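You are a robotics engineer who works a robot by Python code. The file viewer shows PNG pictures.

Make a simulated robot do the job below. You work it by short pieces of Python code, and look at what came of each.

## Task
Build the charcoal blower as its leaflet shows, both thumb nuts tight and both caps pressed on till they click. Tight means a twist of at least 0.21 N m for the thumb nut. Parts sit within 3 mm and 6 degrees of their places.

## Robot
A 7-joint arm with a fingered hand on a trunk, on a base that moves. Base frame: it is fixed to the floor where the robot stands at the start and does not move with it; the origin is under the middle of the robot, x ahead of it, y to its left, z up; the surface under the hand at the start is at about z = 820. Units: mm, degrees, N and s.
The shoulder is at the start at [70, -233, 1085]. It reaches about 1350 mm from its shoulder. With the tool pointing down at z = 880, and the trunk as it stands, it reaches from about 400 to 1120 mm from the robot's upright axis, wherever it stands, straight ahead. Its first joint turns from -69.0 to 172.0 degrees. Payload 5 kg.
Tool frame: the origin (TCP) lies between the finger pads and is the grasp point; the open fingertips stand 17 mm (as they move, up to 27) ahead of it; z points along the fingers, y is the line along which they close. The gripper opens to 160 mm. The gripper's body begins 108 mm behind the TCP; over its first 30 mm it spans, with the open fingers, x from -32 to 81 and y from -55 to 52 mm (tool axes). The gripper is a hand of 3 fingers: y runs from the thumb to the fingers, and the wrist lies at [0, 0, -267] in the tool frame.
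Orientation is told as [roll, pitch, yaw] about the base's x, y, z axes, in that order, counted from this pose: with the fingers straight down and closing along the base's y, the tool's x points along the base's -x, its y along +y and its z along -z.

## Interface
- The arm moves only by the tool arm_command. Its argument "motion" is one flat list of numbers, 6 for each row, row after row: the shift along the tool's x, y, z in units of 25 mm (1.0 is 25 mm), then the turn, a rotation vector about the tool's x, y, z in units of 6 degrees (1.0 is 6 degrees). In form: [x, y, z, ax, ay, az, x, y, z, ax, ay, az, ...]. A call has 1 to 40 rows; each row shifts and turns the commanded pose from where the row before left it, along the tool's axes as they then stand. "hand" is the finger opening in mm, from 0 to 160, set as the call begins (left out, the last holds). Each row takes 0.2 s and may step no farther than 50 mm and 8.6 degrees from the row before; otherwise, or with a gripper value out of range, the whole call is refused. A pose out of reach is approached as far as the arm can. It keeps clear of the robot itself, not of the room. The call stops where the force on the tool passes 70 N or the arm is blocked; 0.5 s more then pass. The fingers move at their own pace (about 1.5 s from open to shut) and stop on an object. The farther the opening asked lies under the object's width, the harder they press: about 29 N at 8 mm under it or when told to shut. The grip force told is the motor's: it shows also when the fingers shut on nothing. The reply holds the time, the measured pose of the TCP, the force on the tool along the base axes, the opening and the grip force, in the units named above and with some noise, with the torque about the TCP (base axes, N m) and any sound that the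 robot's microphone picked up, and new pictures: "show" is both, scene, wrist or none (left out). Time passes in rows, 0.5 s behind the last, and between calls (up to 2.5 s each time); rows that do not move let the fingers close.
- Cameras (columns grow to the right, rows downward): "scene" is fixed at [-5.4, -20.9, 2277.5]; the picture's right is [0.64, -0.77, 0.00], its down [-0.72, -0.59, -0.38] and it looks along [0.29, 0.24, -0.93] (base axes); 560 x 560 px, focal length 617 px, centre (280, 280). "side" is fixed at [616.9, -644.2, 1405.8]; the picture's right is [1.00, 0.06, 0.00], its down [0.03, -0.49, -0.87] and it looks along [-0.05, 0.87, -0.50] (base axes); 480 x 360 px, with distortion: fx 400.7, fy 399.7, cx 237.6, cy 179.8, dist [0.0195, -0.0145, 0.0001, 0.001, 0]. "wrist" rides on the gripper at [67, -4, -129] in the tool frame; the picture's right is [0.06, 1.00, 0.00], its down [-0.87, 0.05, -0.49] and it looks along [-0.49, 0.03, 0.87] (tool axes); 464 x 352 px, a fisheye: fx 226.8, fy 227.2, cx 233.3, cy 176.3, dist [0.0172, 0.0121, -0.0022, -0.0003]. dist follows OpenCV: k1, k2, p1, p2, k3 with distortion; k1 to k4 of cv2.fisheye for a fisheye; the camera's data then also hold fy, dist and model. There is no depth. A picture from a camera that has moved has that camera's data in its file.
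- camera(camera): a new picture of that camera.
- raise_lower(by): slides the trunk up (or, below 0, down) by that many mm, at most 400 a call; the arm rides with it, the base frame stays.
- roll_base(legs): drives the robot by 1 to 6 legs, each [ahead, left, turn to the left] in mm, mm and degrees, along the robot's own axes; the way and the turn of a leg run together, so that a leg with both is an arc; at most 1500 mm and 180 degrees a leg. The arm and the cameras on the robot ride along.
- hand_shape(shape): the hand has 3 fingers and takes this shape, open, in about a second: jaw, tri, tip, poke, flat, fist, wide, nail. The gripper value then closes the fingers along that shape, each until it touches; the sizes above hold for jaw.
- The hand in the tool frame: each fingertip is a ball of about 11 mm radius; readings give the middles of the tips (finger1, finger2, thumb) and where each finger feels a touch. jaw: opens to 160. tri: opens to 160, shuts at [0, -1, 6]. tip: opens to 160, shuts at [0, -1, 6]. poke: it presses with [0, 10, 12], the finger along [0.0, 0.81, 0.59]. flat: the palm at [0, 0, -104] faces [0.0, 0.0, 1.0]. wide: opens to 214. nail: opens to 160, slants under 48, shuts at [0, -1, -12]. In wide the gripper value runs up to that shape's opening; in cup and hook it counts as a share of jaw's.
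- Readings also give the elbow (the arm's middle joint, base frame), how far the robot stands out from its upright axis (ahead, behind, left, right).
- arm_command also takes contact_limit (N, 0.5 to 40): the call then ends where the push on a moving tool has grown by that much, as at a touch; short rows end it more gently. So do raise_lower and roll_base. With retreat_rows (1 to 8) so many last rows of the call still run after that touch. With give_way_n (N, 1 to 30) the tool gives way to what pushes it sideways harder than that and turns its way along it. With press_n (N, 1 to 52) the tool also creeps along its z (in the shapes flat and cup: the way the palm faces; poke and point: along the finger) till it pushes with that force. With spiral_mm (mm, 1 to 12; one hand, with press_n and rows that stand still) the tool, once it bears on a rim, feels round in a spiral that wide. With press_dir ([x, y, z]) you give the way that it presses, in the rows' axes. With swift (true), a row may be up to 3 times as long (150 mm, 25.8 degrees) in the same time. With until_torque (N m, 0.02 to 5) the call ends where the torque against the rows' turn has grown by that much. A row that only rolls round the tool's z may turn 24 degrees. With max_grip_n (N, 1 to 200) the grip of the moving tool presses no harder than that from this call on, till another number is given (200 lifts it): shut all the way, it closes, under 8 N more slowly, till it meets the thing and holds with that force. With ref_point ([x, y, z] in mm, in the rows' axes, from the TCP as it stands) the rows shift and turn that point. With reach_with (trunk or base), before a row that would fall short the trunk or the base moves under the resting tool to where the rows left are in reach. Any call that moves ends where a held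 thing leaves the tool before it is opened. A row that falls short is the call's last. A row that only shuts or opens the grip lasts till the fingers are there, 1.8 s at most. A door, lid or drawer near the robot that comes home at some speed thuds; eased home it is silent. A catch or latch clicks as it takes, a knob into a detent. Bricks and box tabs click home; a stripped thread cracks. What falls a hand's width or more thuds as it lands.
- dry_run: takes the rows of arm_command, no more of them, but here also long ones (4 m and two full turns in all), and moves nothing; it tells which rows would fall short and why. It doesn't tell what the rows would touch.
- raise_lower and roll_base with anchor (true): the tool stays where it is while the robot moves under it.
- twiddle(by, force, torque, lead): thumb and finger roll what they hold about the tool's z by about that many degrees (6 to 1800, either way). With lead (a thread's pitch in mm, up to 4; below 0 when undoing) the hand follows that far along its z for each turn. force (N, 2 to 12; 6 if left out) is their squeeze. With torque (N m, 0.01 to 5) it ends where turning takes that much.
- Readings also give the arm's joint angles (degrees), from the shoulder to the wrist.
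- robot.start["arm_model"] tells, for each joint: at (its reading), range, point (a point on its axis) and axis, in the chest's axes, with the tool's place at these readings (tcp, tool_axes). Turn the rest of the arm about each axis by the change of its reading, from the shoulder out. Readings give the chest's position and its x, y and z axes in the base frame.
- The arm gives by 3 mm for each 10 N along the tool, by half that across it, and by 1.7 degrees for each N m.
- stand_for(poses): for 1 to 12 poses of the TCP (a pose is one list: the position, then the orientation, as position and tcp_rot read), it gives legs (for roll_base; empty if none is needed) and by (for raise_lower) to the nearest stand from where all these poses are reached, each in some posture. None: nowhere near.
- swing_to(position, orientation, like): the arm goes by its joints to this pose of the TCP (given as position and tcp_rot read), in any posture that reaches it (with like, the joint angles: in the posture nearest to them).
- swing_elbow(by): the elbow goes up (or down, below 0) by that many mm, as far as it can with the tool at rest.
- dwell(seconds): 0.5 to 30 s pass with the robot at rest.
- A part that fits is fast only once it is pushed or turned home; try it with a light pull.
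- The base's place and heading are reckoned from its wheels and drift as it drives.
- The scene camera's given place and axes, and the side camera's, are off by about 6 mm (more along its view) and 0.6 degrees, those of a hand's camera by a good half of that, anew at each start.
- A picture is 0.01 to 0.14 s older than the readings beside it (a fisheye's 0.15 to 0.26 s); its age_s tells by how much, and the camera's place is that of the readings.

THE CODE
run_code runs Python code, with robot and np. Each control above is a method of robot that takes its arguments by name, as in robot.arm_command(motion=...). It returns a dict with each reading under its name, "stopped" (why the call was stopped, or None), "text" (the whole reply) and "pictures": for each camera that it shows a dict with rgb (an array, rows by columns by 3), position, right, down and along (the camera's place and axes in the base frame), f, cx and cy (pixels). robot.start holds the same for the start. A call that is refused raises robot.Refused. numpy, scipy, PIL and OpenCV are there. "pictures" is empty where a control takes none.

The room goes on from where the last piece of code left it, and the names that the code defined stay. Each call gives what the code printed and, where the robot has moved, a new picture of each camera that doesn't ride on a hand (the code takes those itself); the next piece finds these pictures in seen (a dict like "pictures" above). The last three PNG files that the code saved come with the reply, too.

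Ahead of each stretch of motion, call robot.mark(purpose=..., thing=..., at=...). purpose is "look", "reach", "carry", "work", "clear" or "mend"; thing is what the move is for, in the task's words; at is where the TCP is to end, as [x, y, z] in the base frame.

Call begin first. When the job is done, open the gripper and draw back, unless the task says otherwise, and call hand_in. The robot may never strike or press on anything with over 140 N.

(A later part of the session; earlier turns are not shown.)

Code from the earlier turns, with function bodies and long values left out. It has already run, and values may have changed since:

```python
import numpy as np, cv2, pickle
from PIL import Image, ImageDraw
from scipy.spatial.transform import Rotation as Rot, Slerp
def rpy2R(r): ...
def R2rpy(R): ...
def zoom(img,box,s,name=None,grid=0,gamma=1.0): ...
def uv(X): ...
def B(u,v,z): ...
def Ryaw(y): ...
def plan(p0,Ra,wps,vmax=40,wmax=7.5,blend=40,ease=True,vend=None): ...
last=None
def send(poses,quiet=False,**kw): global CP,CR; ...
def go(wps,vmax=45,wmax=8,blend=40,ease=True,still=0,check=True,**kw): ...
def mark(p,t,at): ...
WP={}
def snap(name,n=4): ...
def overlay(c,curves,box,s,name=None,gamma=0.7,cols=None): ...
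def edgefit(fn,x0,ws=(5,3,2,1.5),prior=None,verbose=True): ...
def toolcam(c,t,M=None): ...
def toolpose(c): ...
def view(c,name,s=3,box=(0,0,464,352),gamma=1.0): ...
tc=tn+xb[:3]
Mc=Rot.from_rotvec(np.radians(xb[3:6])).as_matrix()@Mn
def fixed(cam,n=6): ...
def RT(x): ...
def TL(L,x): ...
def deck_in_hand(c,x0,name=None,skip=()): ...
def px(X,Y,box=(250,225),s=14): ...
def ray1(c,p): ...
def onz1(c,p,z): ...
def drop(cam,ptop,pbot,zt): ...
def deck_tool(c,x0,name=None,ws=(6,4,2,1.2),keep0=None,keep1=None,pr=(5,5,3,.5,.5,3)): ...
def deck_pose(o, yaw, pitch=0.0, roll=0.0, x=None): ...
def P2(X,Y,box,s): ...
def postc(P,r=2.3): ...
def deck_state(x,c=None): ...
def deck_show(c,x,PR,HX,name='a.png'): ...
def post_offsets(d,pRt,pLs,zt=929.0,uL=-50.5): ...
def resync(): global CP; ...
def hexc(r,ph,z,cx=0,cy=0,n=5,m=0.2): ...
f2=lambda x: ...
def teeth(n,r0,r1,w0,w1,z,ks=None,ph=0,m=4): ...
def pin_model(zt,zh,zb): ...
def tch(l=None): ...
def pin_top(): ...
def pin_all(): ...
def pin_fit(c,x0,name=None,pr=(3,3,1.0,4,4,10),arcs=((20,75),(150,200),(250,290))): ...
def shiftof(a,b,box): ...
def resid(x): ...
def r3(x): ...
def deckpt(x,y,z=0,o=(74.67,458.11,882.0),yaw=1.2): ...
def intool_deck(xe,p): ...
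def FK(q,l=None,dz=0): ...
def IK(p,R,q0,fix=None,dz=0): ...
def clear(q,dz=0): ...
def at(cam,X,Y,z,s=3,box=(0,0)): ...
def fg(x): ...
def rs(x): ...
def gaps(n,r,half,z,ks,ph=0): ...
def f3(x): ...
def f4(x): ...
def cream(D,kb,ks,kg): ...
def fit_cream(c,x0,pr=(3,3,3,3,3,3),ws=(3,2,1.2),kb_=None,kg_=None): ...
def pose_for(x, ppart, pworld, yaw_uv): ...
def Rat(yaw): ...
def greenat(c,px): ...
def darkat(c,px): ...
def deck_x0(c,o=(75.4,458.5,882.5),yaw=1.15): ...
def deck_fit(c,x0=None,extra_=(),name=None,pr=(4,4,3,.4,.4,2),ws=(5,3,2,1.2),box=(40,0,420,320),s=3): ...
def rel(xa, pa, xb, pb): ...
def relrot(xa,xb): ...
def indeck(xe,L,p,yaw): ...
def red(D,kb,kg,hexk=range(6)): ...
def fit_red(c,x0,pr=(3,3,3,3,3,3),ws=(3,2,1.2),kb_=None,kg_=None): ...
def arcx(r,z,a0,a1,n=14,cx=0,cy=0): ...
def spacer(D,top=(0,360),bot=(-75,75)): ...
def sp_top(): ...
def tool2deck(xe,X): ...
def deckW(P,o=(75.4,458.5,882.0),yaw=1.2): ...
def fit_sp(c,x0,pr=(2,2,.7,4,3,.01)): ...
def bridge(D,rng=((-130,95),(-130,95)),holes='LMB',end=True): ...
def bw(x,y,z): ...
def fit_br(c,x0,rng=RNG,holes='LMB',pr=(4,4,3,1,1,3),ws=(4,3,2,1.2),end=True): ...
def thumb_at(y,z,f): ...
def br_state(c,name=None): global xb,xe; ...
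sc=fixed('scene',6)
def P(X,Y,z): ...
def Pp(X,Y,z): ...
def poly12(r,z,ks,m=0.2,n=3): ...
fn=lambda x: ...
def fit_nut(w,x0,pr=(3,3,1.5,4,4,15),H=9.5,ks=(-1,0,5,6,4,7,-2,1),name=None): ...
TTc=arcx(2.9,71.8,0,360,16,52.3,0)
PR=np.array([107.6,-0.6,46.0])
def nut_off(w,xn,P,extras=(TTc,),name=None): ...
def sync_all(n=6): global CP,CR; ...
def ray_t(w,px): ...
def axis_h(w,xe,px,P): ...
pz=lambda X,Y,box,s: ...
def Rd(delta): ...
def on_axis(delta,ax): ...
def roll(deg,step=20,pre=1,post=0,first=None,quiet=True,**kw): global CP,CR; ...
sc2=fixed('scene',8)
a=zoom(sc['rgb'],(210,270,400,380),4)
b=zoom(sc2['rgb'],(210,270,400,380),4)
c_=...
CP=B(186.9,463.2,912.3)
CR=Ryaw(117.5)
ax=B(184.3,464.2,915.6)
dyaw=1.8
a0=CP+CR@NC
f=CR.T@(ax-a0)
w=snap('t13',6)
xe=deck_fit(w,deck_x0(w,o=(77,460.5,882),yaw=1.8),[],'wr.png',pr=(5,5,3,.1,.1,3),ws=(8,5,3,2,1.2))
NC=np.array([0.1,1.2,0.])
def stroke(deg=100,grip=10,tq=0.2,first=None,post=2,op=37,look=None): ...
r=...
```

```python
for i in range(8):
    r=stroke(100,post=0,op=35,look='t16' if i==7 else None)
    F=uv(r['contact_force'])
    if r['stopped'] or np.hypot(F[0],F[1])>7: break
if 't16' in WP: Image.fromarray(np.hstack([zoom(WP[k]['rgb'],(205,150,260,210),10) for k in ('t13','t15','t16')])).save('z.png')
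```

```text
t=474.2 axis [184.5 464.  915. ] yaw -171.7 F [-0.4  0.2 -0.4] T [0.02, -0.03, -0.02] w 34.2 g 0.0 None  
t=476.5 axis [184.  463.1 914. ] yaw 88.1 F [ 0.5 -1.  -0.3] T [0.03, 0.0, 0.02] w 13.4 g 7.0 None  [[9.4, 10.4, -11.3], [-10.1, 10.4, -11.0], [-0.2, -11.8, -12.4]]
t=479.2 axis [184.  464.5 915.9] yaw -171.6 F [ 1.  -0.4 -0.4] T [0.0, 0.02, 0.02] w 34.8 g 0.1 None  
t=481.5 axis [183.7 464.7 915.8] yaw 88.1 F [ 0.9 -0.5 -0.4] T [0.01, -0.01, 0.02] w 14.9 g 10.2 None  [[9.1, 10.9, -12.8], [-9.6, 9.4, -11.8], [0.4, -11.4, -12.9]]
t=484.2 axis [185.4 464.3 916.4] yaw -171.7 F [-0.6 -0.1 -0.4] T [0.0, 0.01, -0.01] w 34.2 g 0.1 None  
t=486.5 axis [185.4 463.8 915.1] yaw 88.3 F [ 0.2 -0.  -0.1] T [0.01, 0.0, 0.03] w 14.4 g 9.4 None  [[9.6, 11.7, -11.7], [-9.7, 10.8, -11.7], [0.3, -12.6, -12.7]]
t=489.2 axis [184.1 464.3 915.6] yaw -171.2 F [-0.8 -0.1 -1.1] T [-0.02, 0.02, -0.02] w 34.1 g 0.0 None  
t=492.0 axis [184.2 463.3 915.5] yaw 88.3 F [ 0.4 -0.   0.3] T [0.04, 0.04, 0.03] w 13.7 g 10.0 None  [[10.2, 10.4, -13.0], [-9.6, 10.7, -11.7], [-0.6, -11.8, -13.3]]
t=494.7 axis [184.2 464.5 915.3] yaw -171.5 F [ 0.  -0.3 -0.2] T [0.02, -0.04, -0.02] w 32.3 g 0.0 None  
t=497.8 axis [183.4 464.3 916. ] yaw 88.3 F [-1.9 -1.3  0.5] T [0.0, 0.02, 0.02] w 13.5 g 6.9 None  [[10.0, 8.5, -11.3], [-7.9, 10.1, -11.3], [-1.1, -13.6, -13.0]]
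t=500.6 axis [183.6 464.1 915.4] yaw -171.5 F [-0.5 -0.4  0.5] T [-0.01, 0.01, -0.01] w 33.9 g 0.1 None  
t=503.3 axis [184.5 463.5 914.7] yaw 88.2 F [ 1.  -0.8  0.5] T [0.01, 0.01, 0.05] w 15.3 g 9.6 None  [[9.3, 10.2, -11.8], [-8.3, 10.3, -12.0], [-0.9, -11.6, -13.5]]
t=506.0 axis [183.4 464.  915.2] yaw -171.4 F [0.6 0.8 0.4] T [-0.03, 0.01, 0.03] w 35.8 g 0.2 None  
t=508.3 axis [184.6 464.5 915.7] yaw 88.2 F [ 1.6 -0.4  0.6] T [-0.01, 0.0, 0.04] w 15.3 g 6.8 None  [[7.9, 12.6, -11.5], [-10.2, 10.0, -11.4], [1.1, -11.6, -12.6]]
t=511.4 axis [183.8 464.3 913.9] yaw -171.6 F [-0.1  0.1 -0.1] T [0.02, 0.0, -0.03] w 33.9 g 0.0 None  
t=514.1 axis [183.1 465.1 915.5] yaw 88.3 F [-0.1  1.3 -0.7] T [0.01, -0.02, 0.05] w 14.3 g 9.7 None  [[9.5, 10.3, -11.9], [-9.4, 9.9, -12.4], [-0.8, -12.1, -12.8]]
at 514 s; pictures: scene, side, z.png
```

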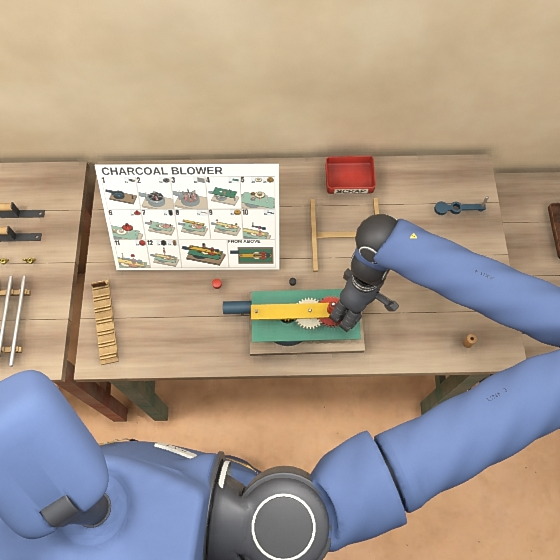

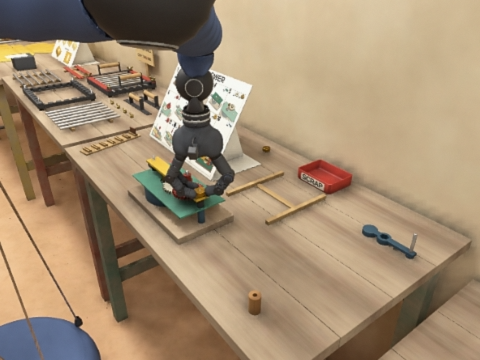

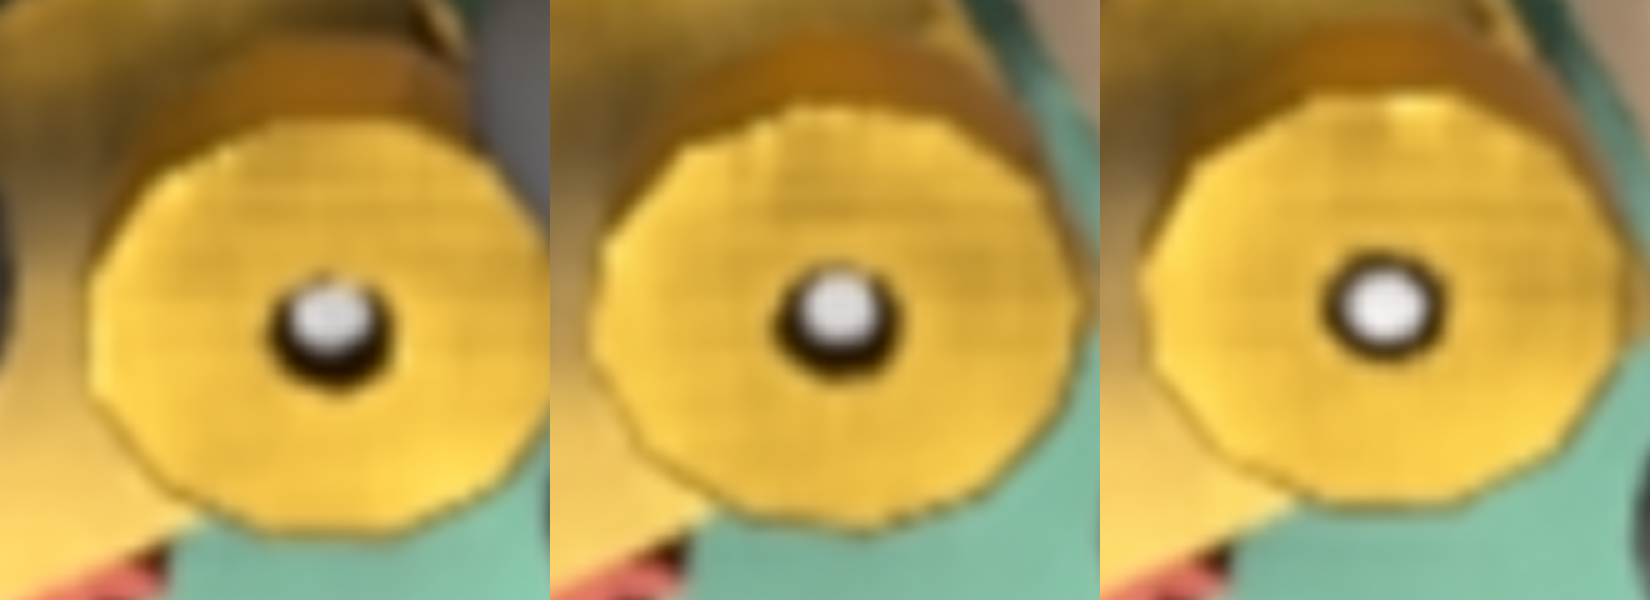

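```python
for i in range(8):
    r=stroke(100,post=0,op=35,grip=12,look='t17' if i==7 else None)
    F=uv(r['contact_force'])
    if r['stopped'] or np.hypot(F[0],F[1])>7: break
if 't17' in WP: Image.fromarray(np.hstack([zoom(WP[k]['rgb'],(205,145,260,210),10) for k in ('t15','t16','t17')])).save('z.png')
sd=fixed('side',8); view(sd,'side.png',s=16,box=(170,165,230,225))
```

```text
t=516.8 axis [183.6 463.9 915.4] yaw -171.3 F [-0.  -0.4 -0.3] T [0.01, -0.01, -0.02] w 33.9 g 0.0 None  
t=519.1 axis [183.1 465.3 914.6] yaw 88.1 F [0.8 0.1 0.3] T [0.01, 0.01, 0.03] w 14.7 g 11.8 None  [[8.6, 11.1, -11.1], [-9.4, 9.4, -12.2], [0.7, -11.8, -14.3]]
t=521.8 axis [183.8 464.6 913.9] yaw -171.5 F [ 0.9 -0.8 -0.3] T [-0.02, -0.01, -0.01] w 34.0 g 0.0 None  
t=524.1 axis [184.  465.3 915. ] yaw 87.9 F [ 1.1 -0.8 -0.5] T [-0.04, 0.04, 0.05] w 14.4 g 11.7 None  [[9.1, 8.9, -12.1], [-9.0, 9.1, -11.7], [0.3, -12.2, -14.6]]
t=526.8 axis [184.7 463.7 914.9] yaw -171.6 F [ 0.8  0.  -0.4] T [-0.04, 0.04, -0.03] w 34.0 g 0.0 None  
t=529.1 axis [184.6 463.5 913.9] yaw 88.2 F [0.6 0.8 0.3] T [0.02, 0.04, 0.03] w 14.1 g 8.8 None  [[9.1, 10.2, -12.8], [-10.0, 10.1, -12.2], [1.0, -12.6, -13.6]]
t=531.8 axis [182.4 463.3 914.9] yaw -171.4 F [ 0.3 -0.4 -0.8] T [0.0, 0.01, -0.01] w 33.8 g 0.1 None  
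t=534.1 axis [184.3 463.3 914. ] yaw 88.2 F [0.8 0.4 0. ] T [0.02, 0.03, 0.04] w 14.6 g 11.4 None  [[8.9, 10.7, -11.4], [-10.3, 11.0, -12.3], [-0.1, -11.2, -13.9]]
t=536.8 axis [184.4 464.4 915.6] yaw -171.4 F [-1.6 -0.1  0.5] T [0.0, 0.01, 0.0] w 33.7 g 0.2 None  
t=539.3 axis [185.9 462.8 914.6] yaw 96.9 F [ 4.2 -2.6  1.7] T [0.09, 0.03, 0.01] w 14.2 g 12.4 stopped in row 6: the torque grew by the amount asked; the commanded pose is now the measured one  [[8.4, 10.3, -12.1], [-12.3, 11.3, -12.2], [-1.7, -13.3, -12.8]]
at 539 s; pictures: scene, side, side.png
```

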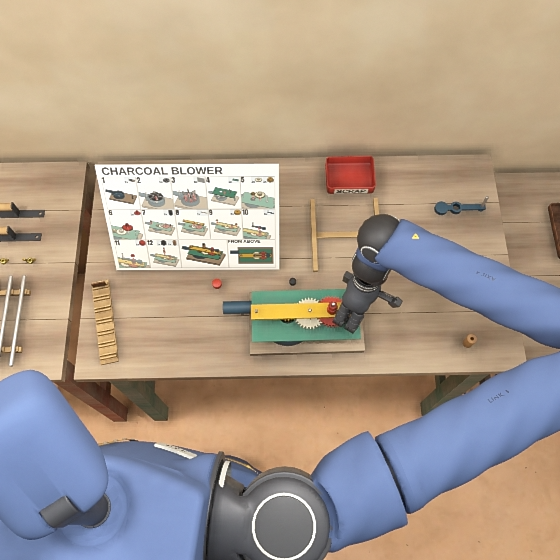

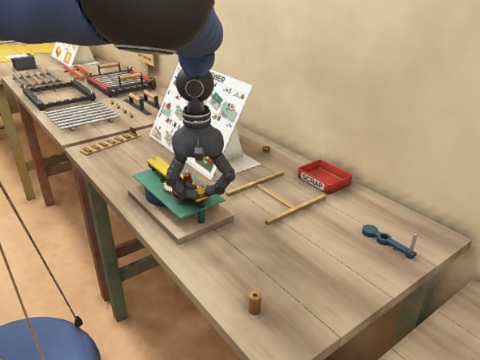

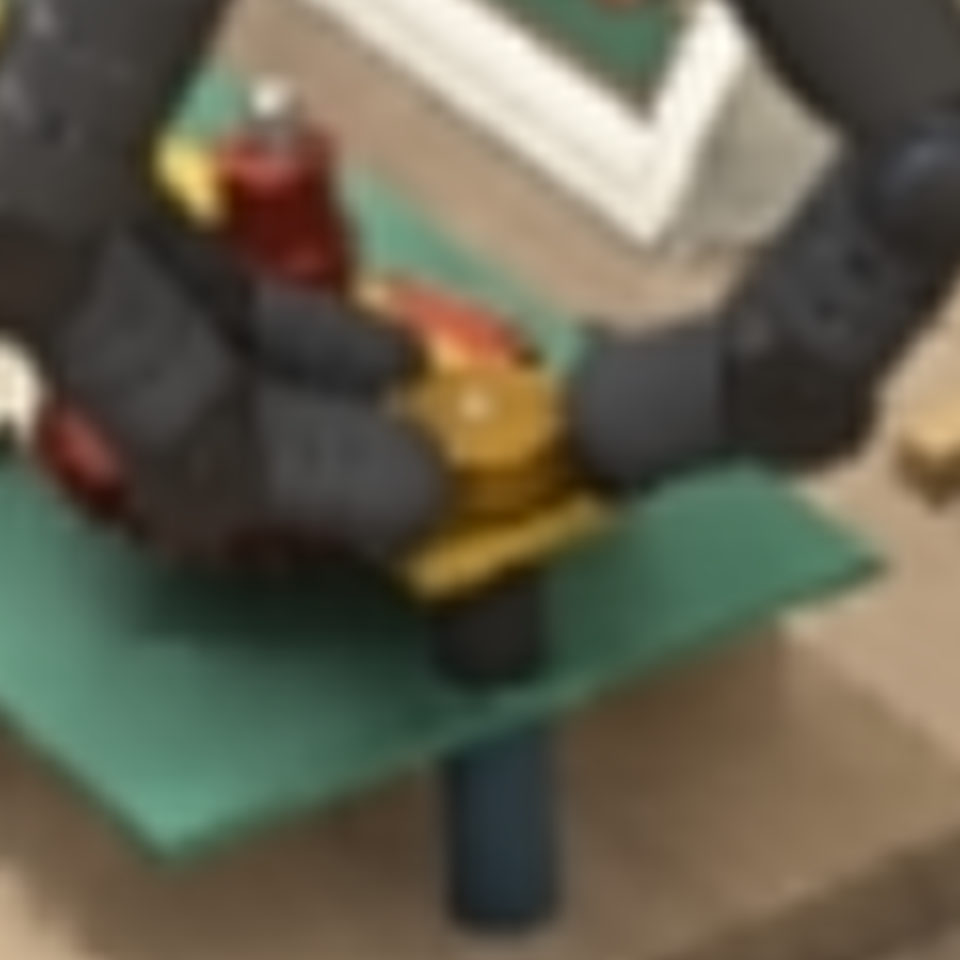

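```python
c_=robot.camera(camera='wrist')['pictures']['wrist']; p,Rm=toolpose(c_); print(uv(p+Rm@NC),R2rpy(Rm), uv(np.array(last['position'])+rpy2R(last['tcp_rot'])@NC))
a_now=(p+Rm@NC+np.array(last['position'])+rpy2R(last['tcp_rot'])@NC)/2
ax=B(184.0,464.2,915.0); CR=Ryaw(R2rpy(Rm)[2]); CP=a_now-CR@NC
f=CR.T@(ax-a_now); print(f)
mark('work','thumb nut',ax)
r=roll(-60,step=20,pre=1,post=3,first=f,hand=35)
w=snap('t18',6)
xe=deck_fit(w,deck_x0(w,o=(77,460.5,882),yaw=1.8),[TTc],'wr.png',pr=(5,5,3,.1,.1,3),ws=(8,5,3,2,1.2))
print('axis in tool',RT(xe)@np.array([PR[0],PR[1],44])+xe[:3],'TCP in deck',tool2deck(xe,[0,0,0]))
view(w,'z.png',s=11,box=(185,130,285,220))
sd=fixed('side',8); view(sd,'side.png',s=16,box=(170,165,230,225))
```

```text
[188.4  463.08 913.66] [ 0.05  0.13 96.97] [185.91 462.78 914.6 ]
[-3.34  0.62 -0.87]
t=540.9 axis [181.6 465.8 915.4] yaw 157.1 F [ 0.4  0.3 -0.1] T [0.0, -0.01, -0.02] w 35.5 g 0.1 None  
fit [-93.72 -42.88  33.4    0.03   0.48  25.76] sd [0.08 0.1  0.15 0.09 0.1  0.06] n 94 med|r| 0.10
deck origin [ 80.43 459.92 881.6 ] yaw 1.77
axis in tool [  2.56   4.37 -11.45] TCP in deck [103.3    2.2   32.58]
at 541 s; pictures: scene, side, wr.png, z.png, side.png
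```

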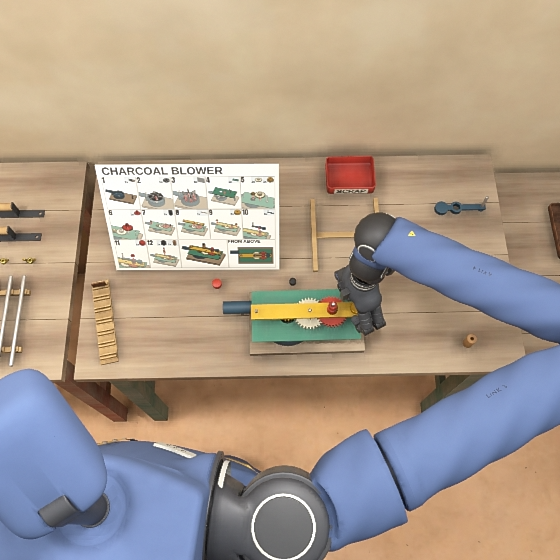

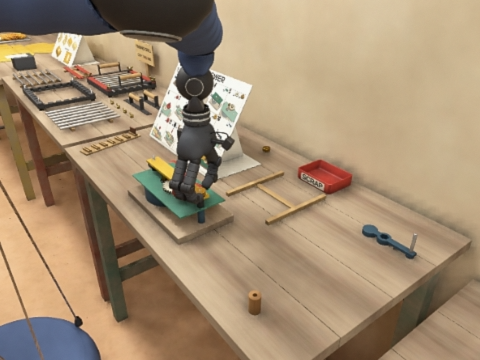

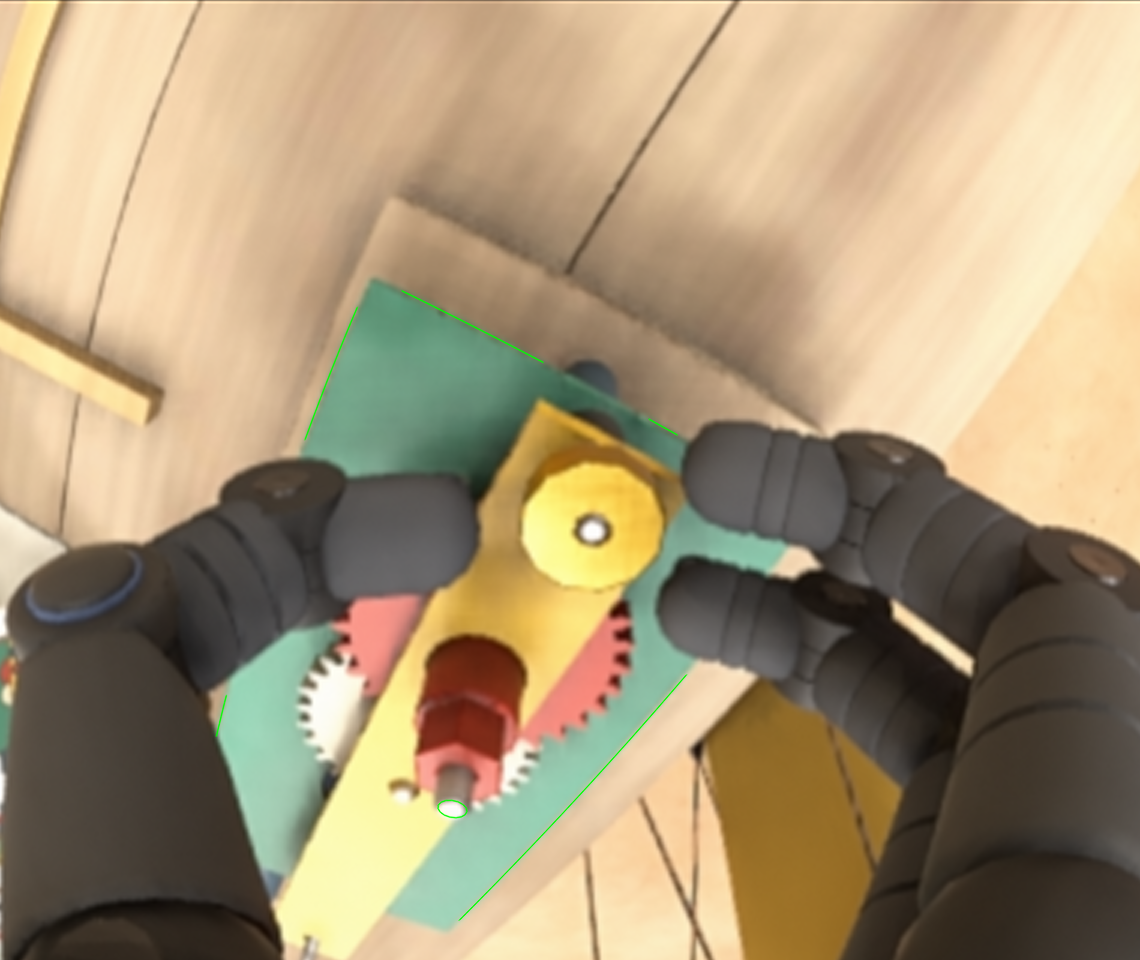

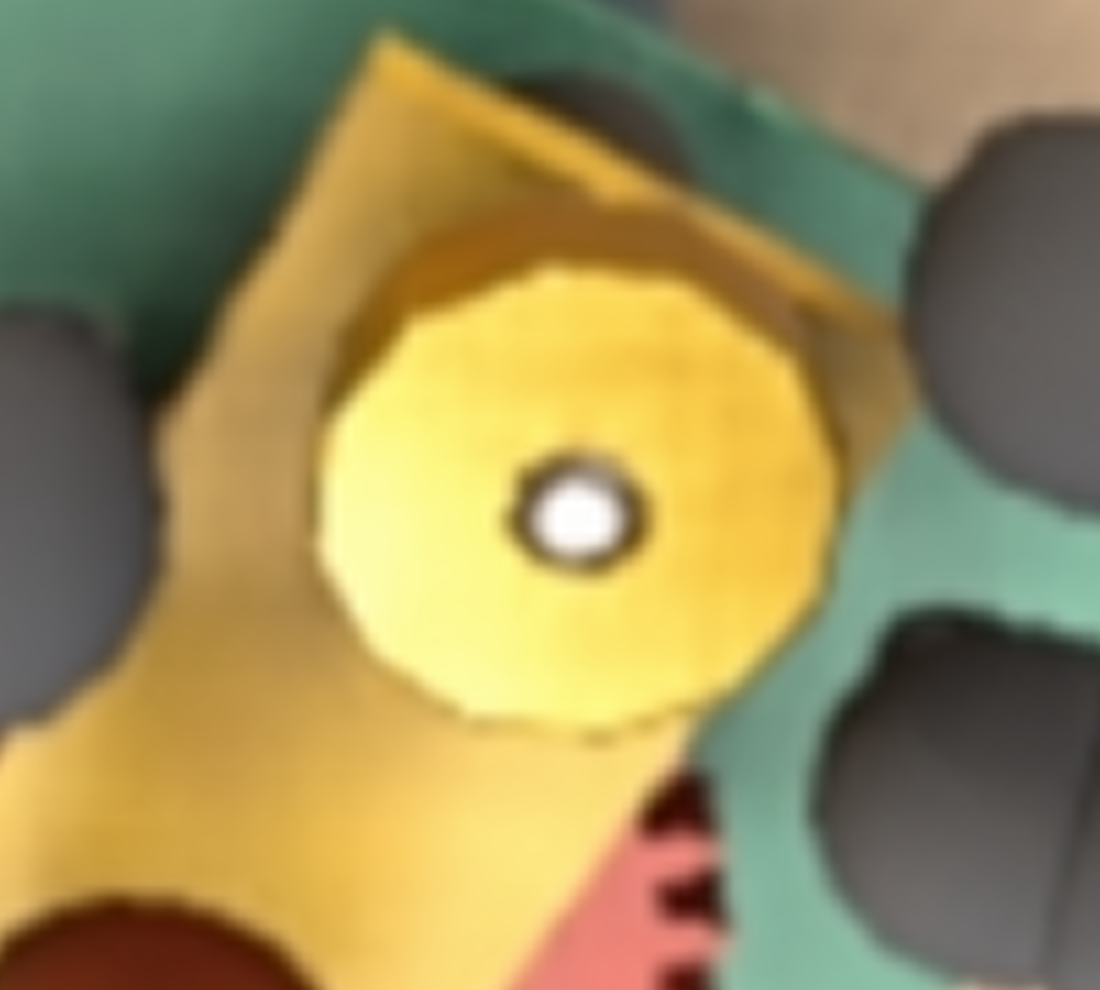

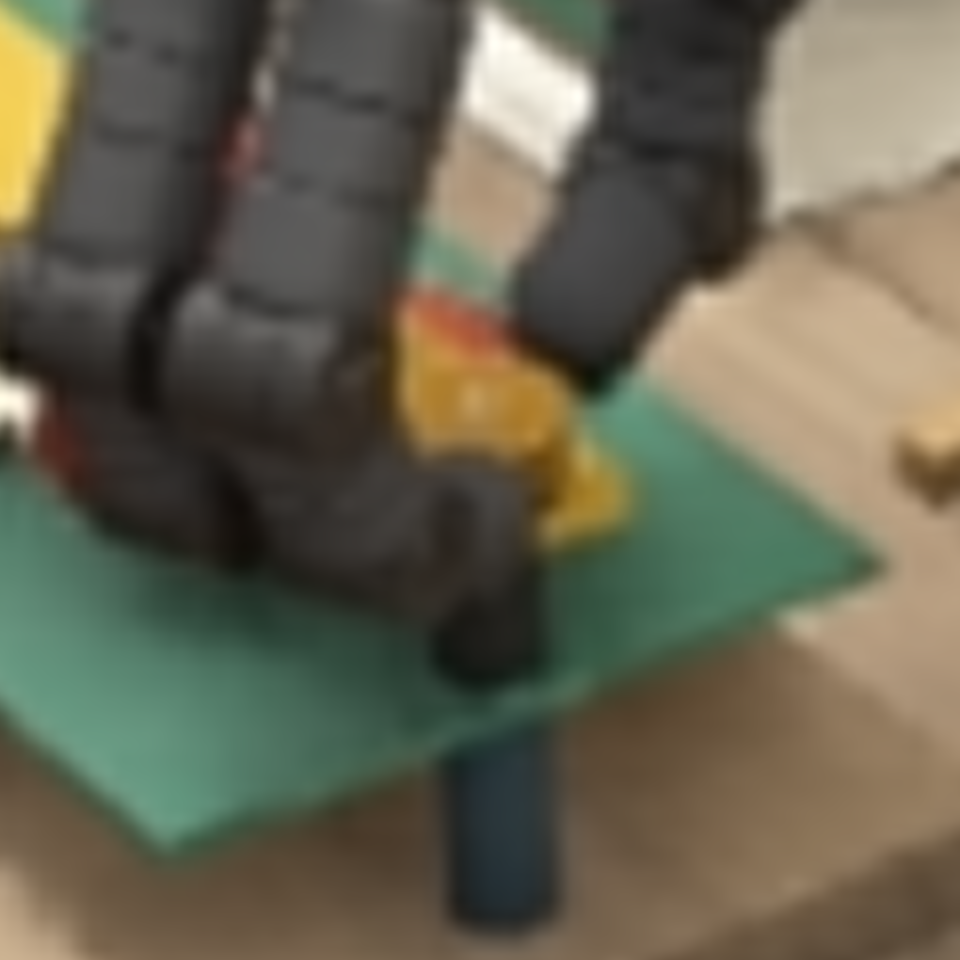

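```python
mark('work','thumb nut',CP)
r=send([(CP+CR@np.array([2.3,1.5,0]),CR)]*2,quiet=True)
r=roll(64,step=4,pre=1,post=2,hand=0,max_grip_n=22,until_torque=0.27)
print(r['text'][-250:])
```

```text
t=544.1 axis [183.4 463.9 915.2] yaw 147.9 F [-0.  -1.   0.1] T [-0.01, -0.03, 0.24] w 14.5 g 22.0 stopped in row 5: the torque grew by the amount asked; the commanded pose is now the measured one  [[9.2, 12.0, -13.1], [-11.1, 9.8, -12.2], [2.0, -12.1, -13.1]]
, 280.0, 280.0, 806.0]
chest position: [-180.2, 142.9, 1359.1]
chest axes: [[0.8408, 0.5413, -0.0036], [-0.5412, 0.8409, 0.005], [0.0057, -0.0023, 1.0]]
stopped in row 5: the torque grew by the amount asked; the commanded pose is now the measured one
at 544 s; pictures: scene, side
```

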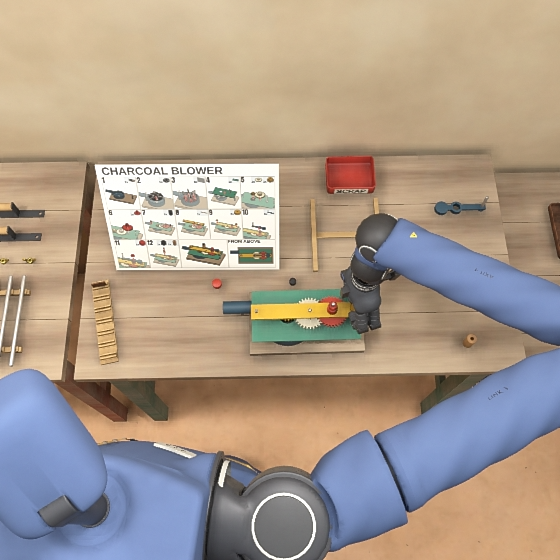

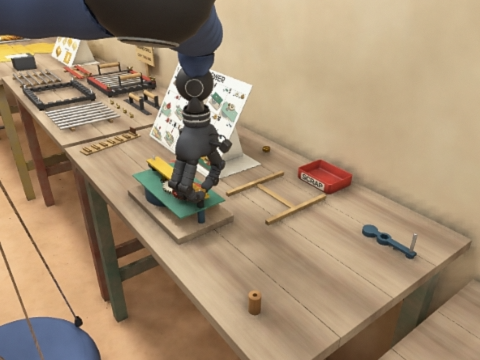

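```python
c_=robot.camera(camera='wrist')['pictures']['wrist']; p,Rm=toolpose(c_)
CP=(p+np.array(last['position']))/2; CR=Ryaw(R2rpy(Rm)[2]); print(uv(CP),R2rpy(Rm))
p0=uv(CP)
mark('clear','thumb nut',B(p0[0],p0[1],945))
r=send([(CP,CR)]+plan(CP,CR,[(B(p0[0]+1,p0[1],938),CR)],vmax=12),hand=42)
R=Ryaw(40.0)@Rot.from_rotvec(np.radians([-2.5,0,0])).as_matrix()
mark('reach','thumb nut',B(-67,874,868))
r=go([(B(p0[0]+2,p0[1]+5,985),Ryaw(145)),(B(150,620,985),Ryaw(108)),(B(115,850,935),Ryaw(55)),(B(0,872,915),Ryaw(40)),(B(-67,874,868),R)],vmax=48,blend=45,still=3)
w=snap('u1',6); view(w,'wr.png',s=3)
sd=fixed('side',10); view(sd,'side.png',s=16,box=(170,165,230,225))
```

```text
[182.94 466.29 915.53] [ -0.21   0.12 147.85]
t=546.0 uv=[185.62 464.54 936.7 ] rot=[-0.1, 0.0, 147.4] F=[0.3, 0.0, 0.0] T=[-0.01, 0.05, 0.01] w=42.2 g=0.2 stop=None
   tips [[15.1, 31.9, -11.7], [-15.6, 30.6, -12.8], [-0.5, -32.6, -14.2]] J [104.2, 61.2, -116.3, 128.8, -75.1, -3.6, -49.0] ["joints allow a turn about the tool's z of: [220.0, -120.0]"]
   meas-cmd [ 1.68 -1.74 -1.3 ] [ 0.08 -0.05 -0.45]
t=550.3 uv=[-62.96 874.83 868.  ] rot=[2.4, -0.2, 39.3] F=[0.6, -0.8, 0.7] T=[-0.03, -0.01, 0.03] w=42.2 g=0.1 stop=None
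   tips [[15.1, 31.9, -11.7], [-15.6, 30.6, -12.8], [-0.5, -32.6, -14.2]] J [90.0, 14.6, -109.5, 64.0, -70.4, 9.6, 44.5] ['mean force: [0.41, 0.55, -0.17]', "joints allow a turn about the tool's z of: [130.0, -240.0]"]
   meas-cmd [4.04 0.83 0.  ] [ 0.05 -0.22 -0.7 ]
at 550 s; pictures: scene, side, wr.png, side.png
```

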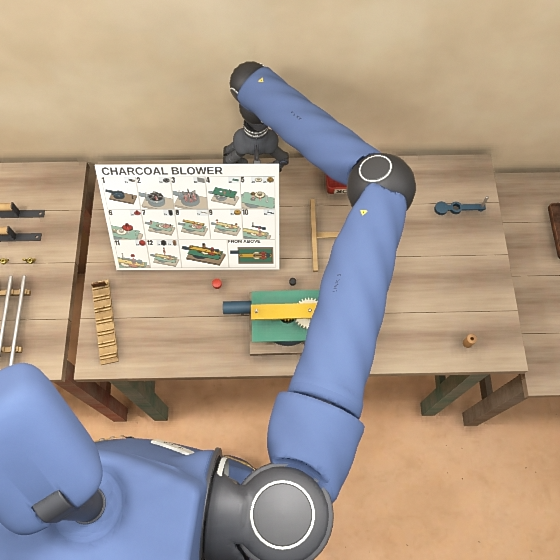

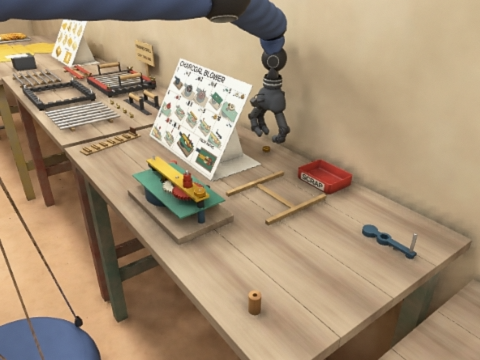

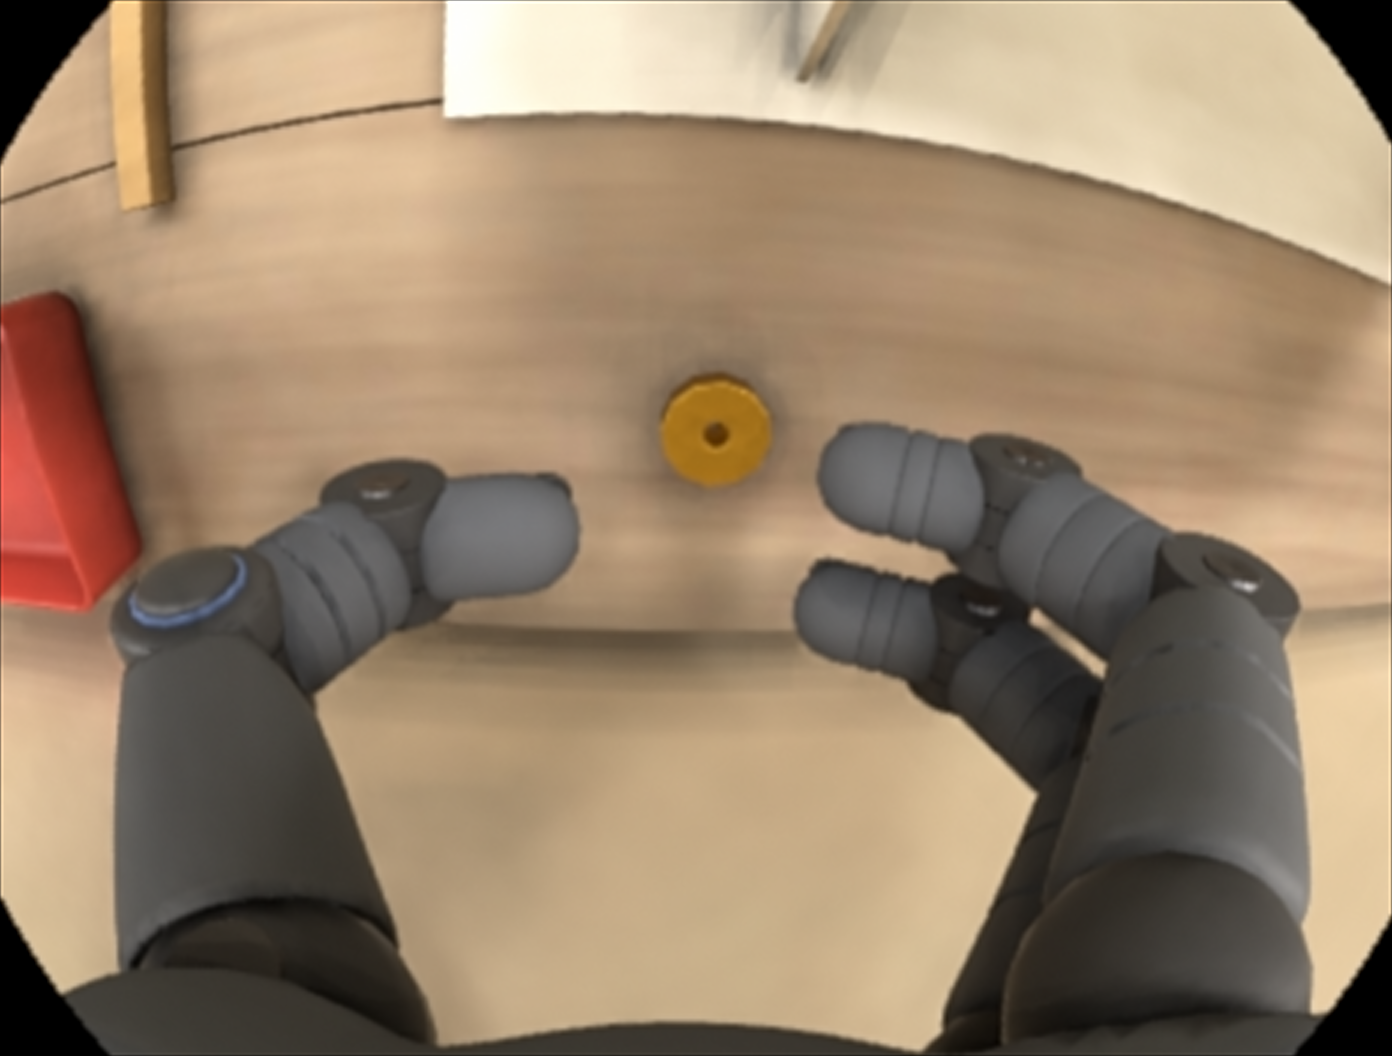

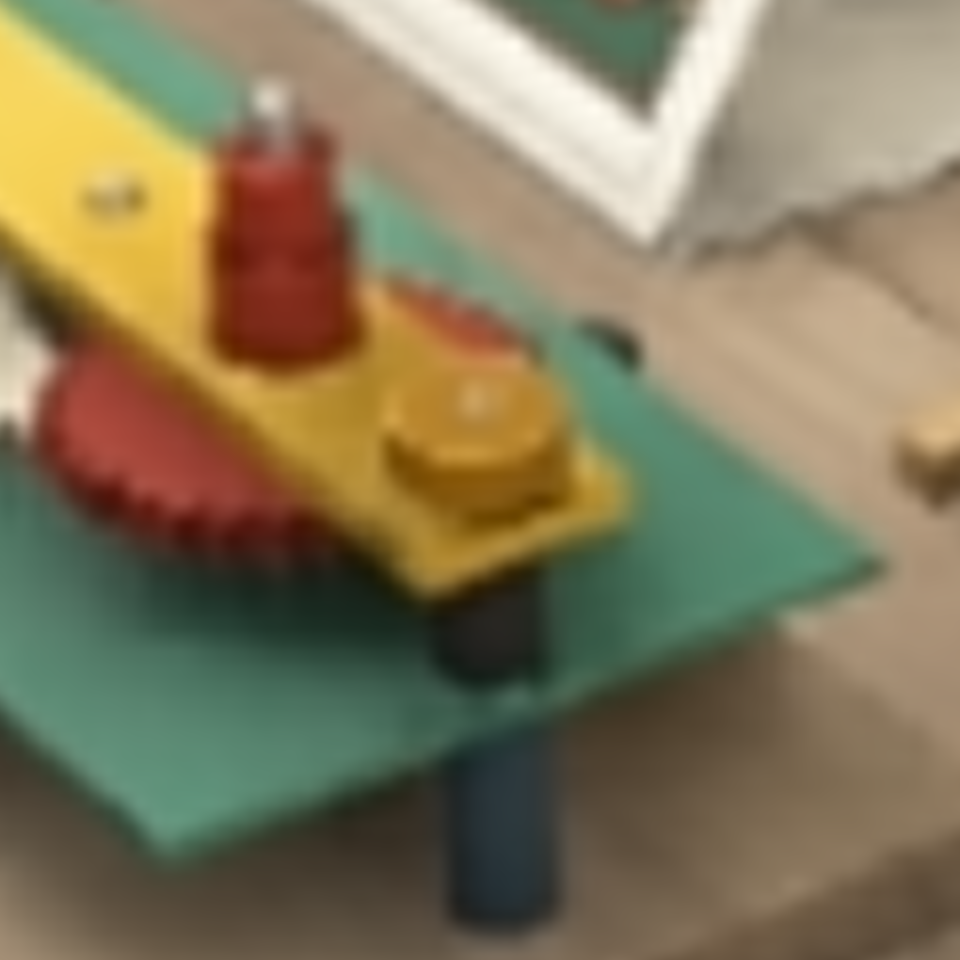

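```python
t=toolcam(w,tc,Mc)
for ph in (0,15):
    x0=np.array([0,6,34,2.4,0,ph,9.0,3.1])
    fn=lambda x:[(t,l) for l in TL(poly12(13.85,0,range(12))+poly12(13.85,-x[6],(-2,-1,0,1))+[arcx(x[7],0,0,360,18)],x)]
    a,d=ray_t(w,pz(716,433,(0,0),3)); x0[:3]=a+d*(35-a[2])/d[2]
    x=edgefit(fn,x0,ws=(3,2,1.5,1.2),prior=[3,3,4,.1,.1,10,2,.5]); p,Rm=toolpose(w); print('nut top',uv(p+Rm@x[:3]),'TCP',uv(p))
overlay(t,[l for _,l in fn(x)],(208,115,268,175),14,'z.png',1.0)
for z in (830,832,834): s_=(z-(p+Rm@a)[2])/(Rm@d)[2]; print(uv(p+Rm@(a+d*s_)))
```

```text
fit [ 2.78  5.79 35.73  2.41 -0.01  4.32  7.47  2.94] sd [0.2  0.05 0.51 0.1  0.1  1.23 0.4  0.06] n 74 med|r| 0.09
nut top [-67.64 873.06 832.3 ] TCP [-60.39 875.71 867.77]
fit [ 2.76  5.78 35.79  2.4  -0.01  6.03  7.53  2.94] sd [0.22 0.06 0.55 0.1  0.1  1.31 0.41 0.06] n 74 med|r| 0.09
nut top [-67.64 873.08 832.23] TCP [-60.39 875.71 867.77]
[-67.88 873.76 830.  ]
[-67.7  872.99 832.  ]
[-67.53 872.21 834.  ]
at 550 s; pictures: z.png
```

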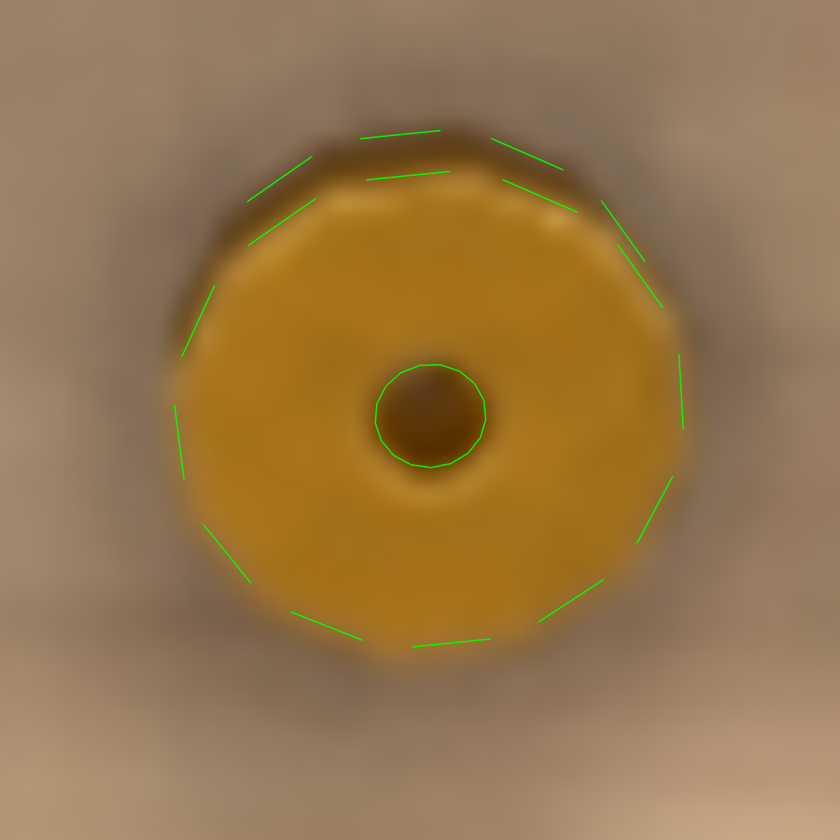

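```python
mark('reach','thumb nut',B(-69.5,871.8,820))
r=go([(B(-69.5,871.8,832),R)],vmax=12,still=1)
r=go([(B(-69.5,871.8,815),R)],vmax=2,ease=False,contact_limit=2.5)
resync(); tch()
w=snap('u2',6); view(w,'wr.png',s=6,box=(130,80,350,260))
xn=fit_nut(w,[0,2.5,-12,2.4,0,5],pr=(4,4,3,.3,.3,20),ks=range(12),name='z.png',H=9)
```

```text
t=551.7 uv=[-66.19 872.95 830.7 ] rot=[2.4, -0.2, 39.3] F=[-0.6, 0.3, -0.8] T=[-0.01, -0.02, -0.03] w=42.2 g=0.0 stop=None
   tips [[15.1, 31.9, -11.7], [-15.6, 30.6, -12.8], [-0.5, -32.6, -14.2]] J [87.5, 13.8, -109.8, 62.3, -68.7, 8.4, 43.8] ["joints allow a turn about the tool's z of: [140.0, -230.0]"]
   meas-cmd [ 3.31  1.15 -1.3 ] [ 0.05 -0.22 -0.7 ]
t=554.0 uv=[-65.19 874.33 819.8 ] rot=[2.3, -0.3, 39.3] F=[0.6, 0.7, 1.3] T=[-0.03, -0.03, 0.01] w=42.1 g=0.0 stop=stopped in row 9: the force on the tool changed by as much as was asked; the commanded pose now lies on the row's line, as far along as the tool got
   tips [[15.1, 31.9, -11.7], [-15.6, 30.6, -12.8], [0.0, -32.9, -12.5]] J [86.8, 13.6, -109.9, 61.5, -68.3, 8.1, 43.4] ['touch: [-, -, [0.0, -34.0, -2.3]]', "joints allow a turn about the tool's z of: [140.0, -230.0]", "stopped in row 9: the force on the tool changed by as much as was asked; the commanded pose now lies on the row's line, as far along as the tool got"]
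   meas-cmd [4.31 2.53 4.8 ] [ 0.04 -0.36 -0.7 ]
 | - | - | at [0.0, -34.0, -2.3] d[0.0, -1.1, 10.2] r10.3 el84
fit [  1.38   5.15 -13.2    2.3   -0.39   4.18] sd [0.18 0.04 0.34 0.29 0.55 1.01] n 66 med|r| 0.11
at 554 s; pictures: scene, side, wr.png, z.png
```

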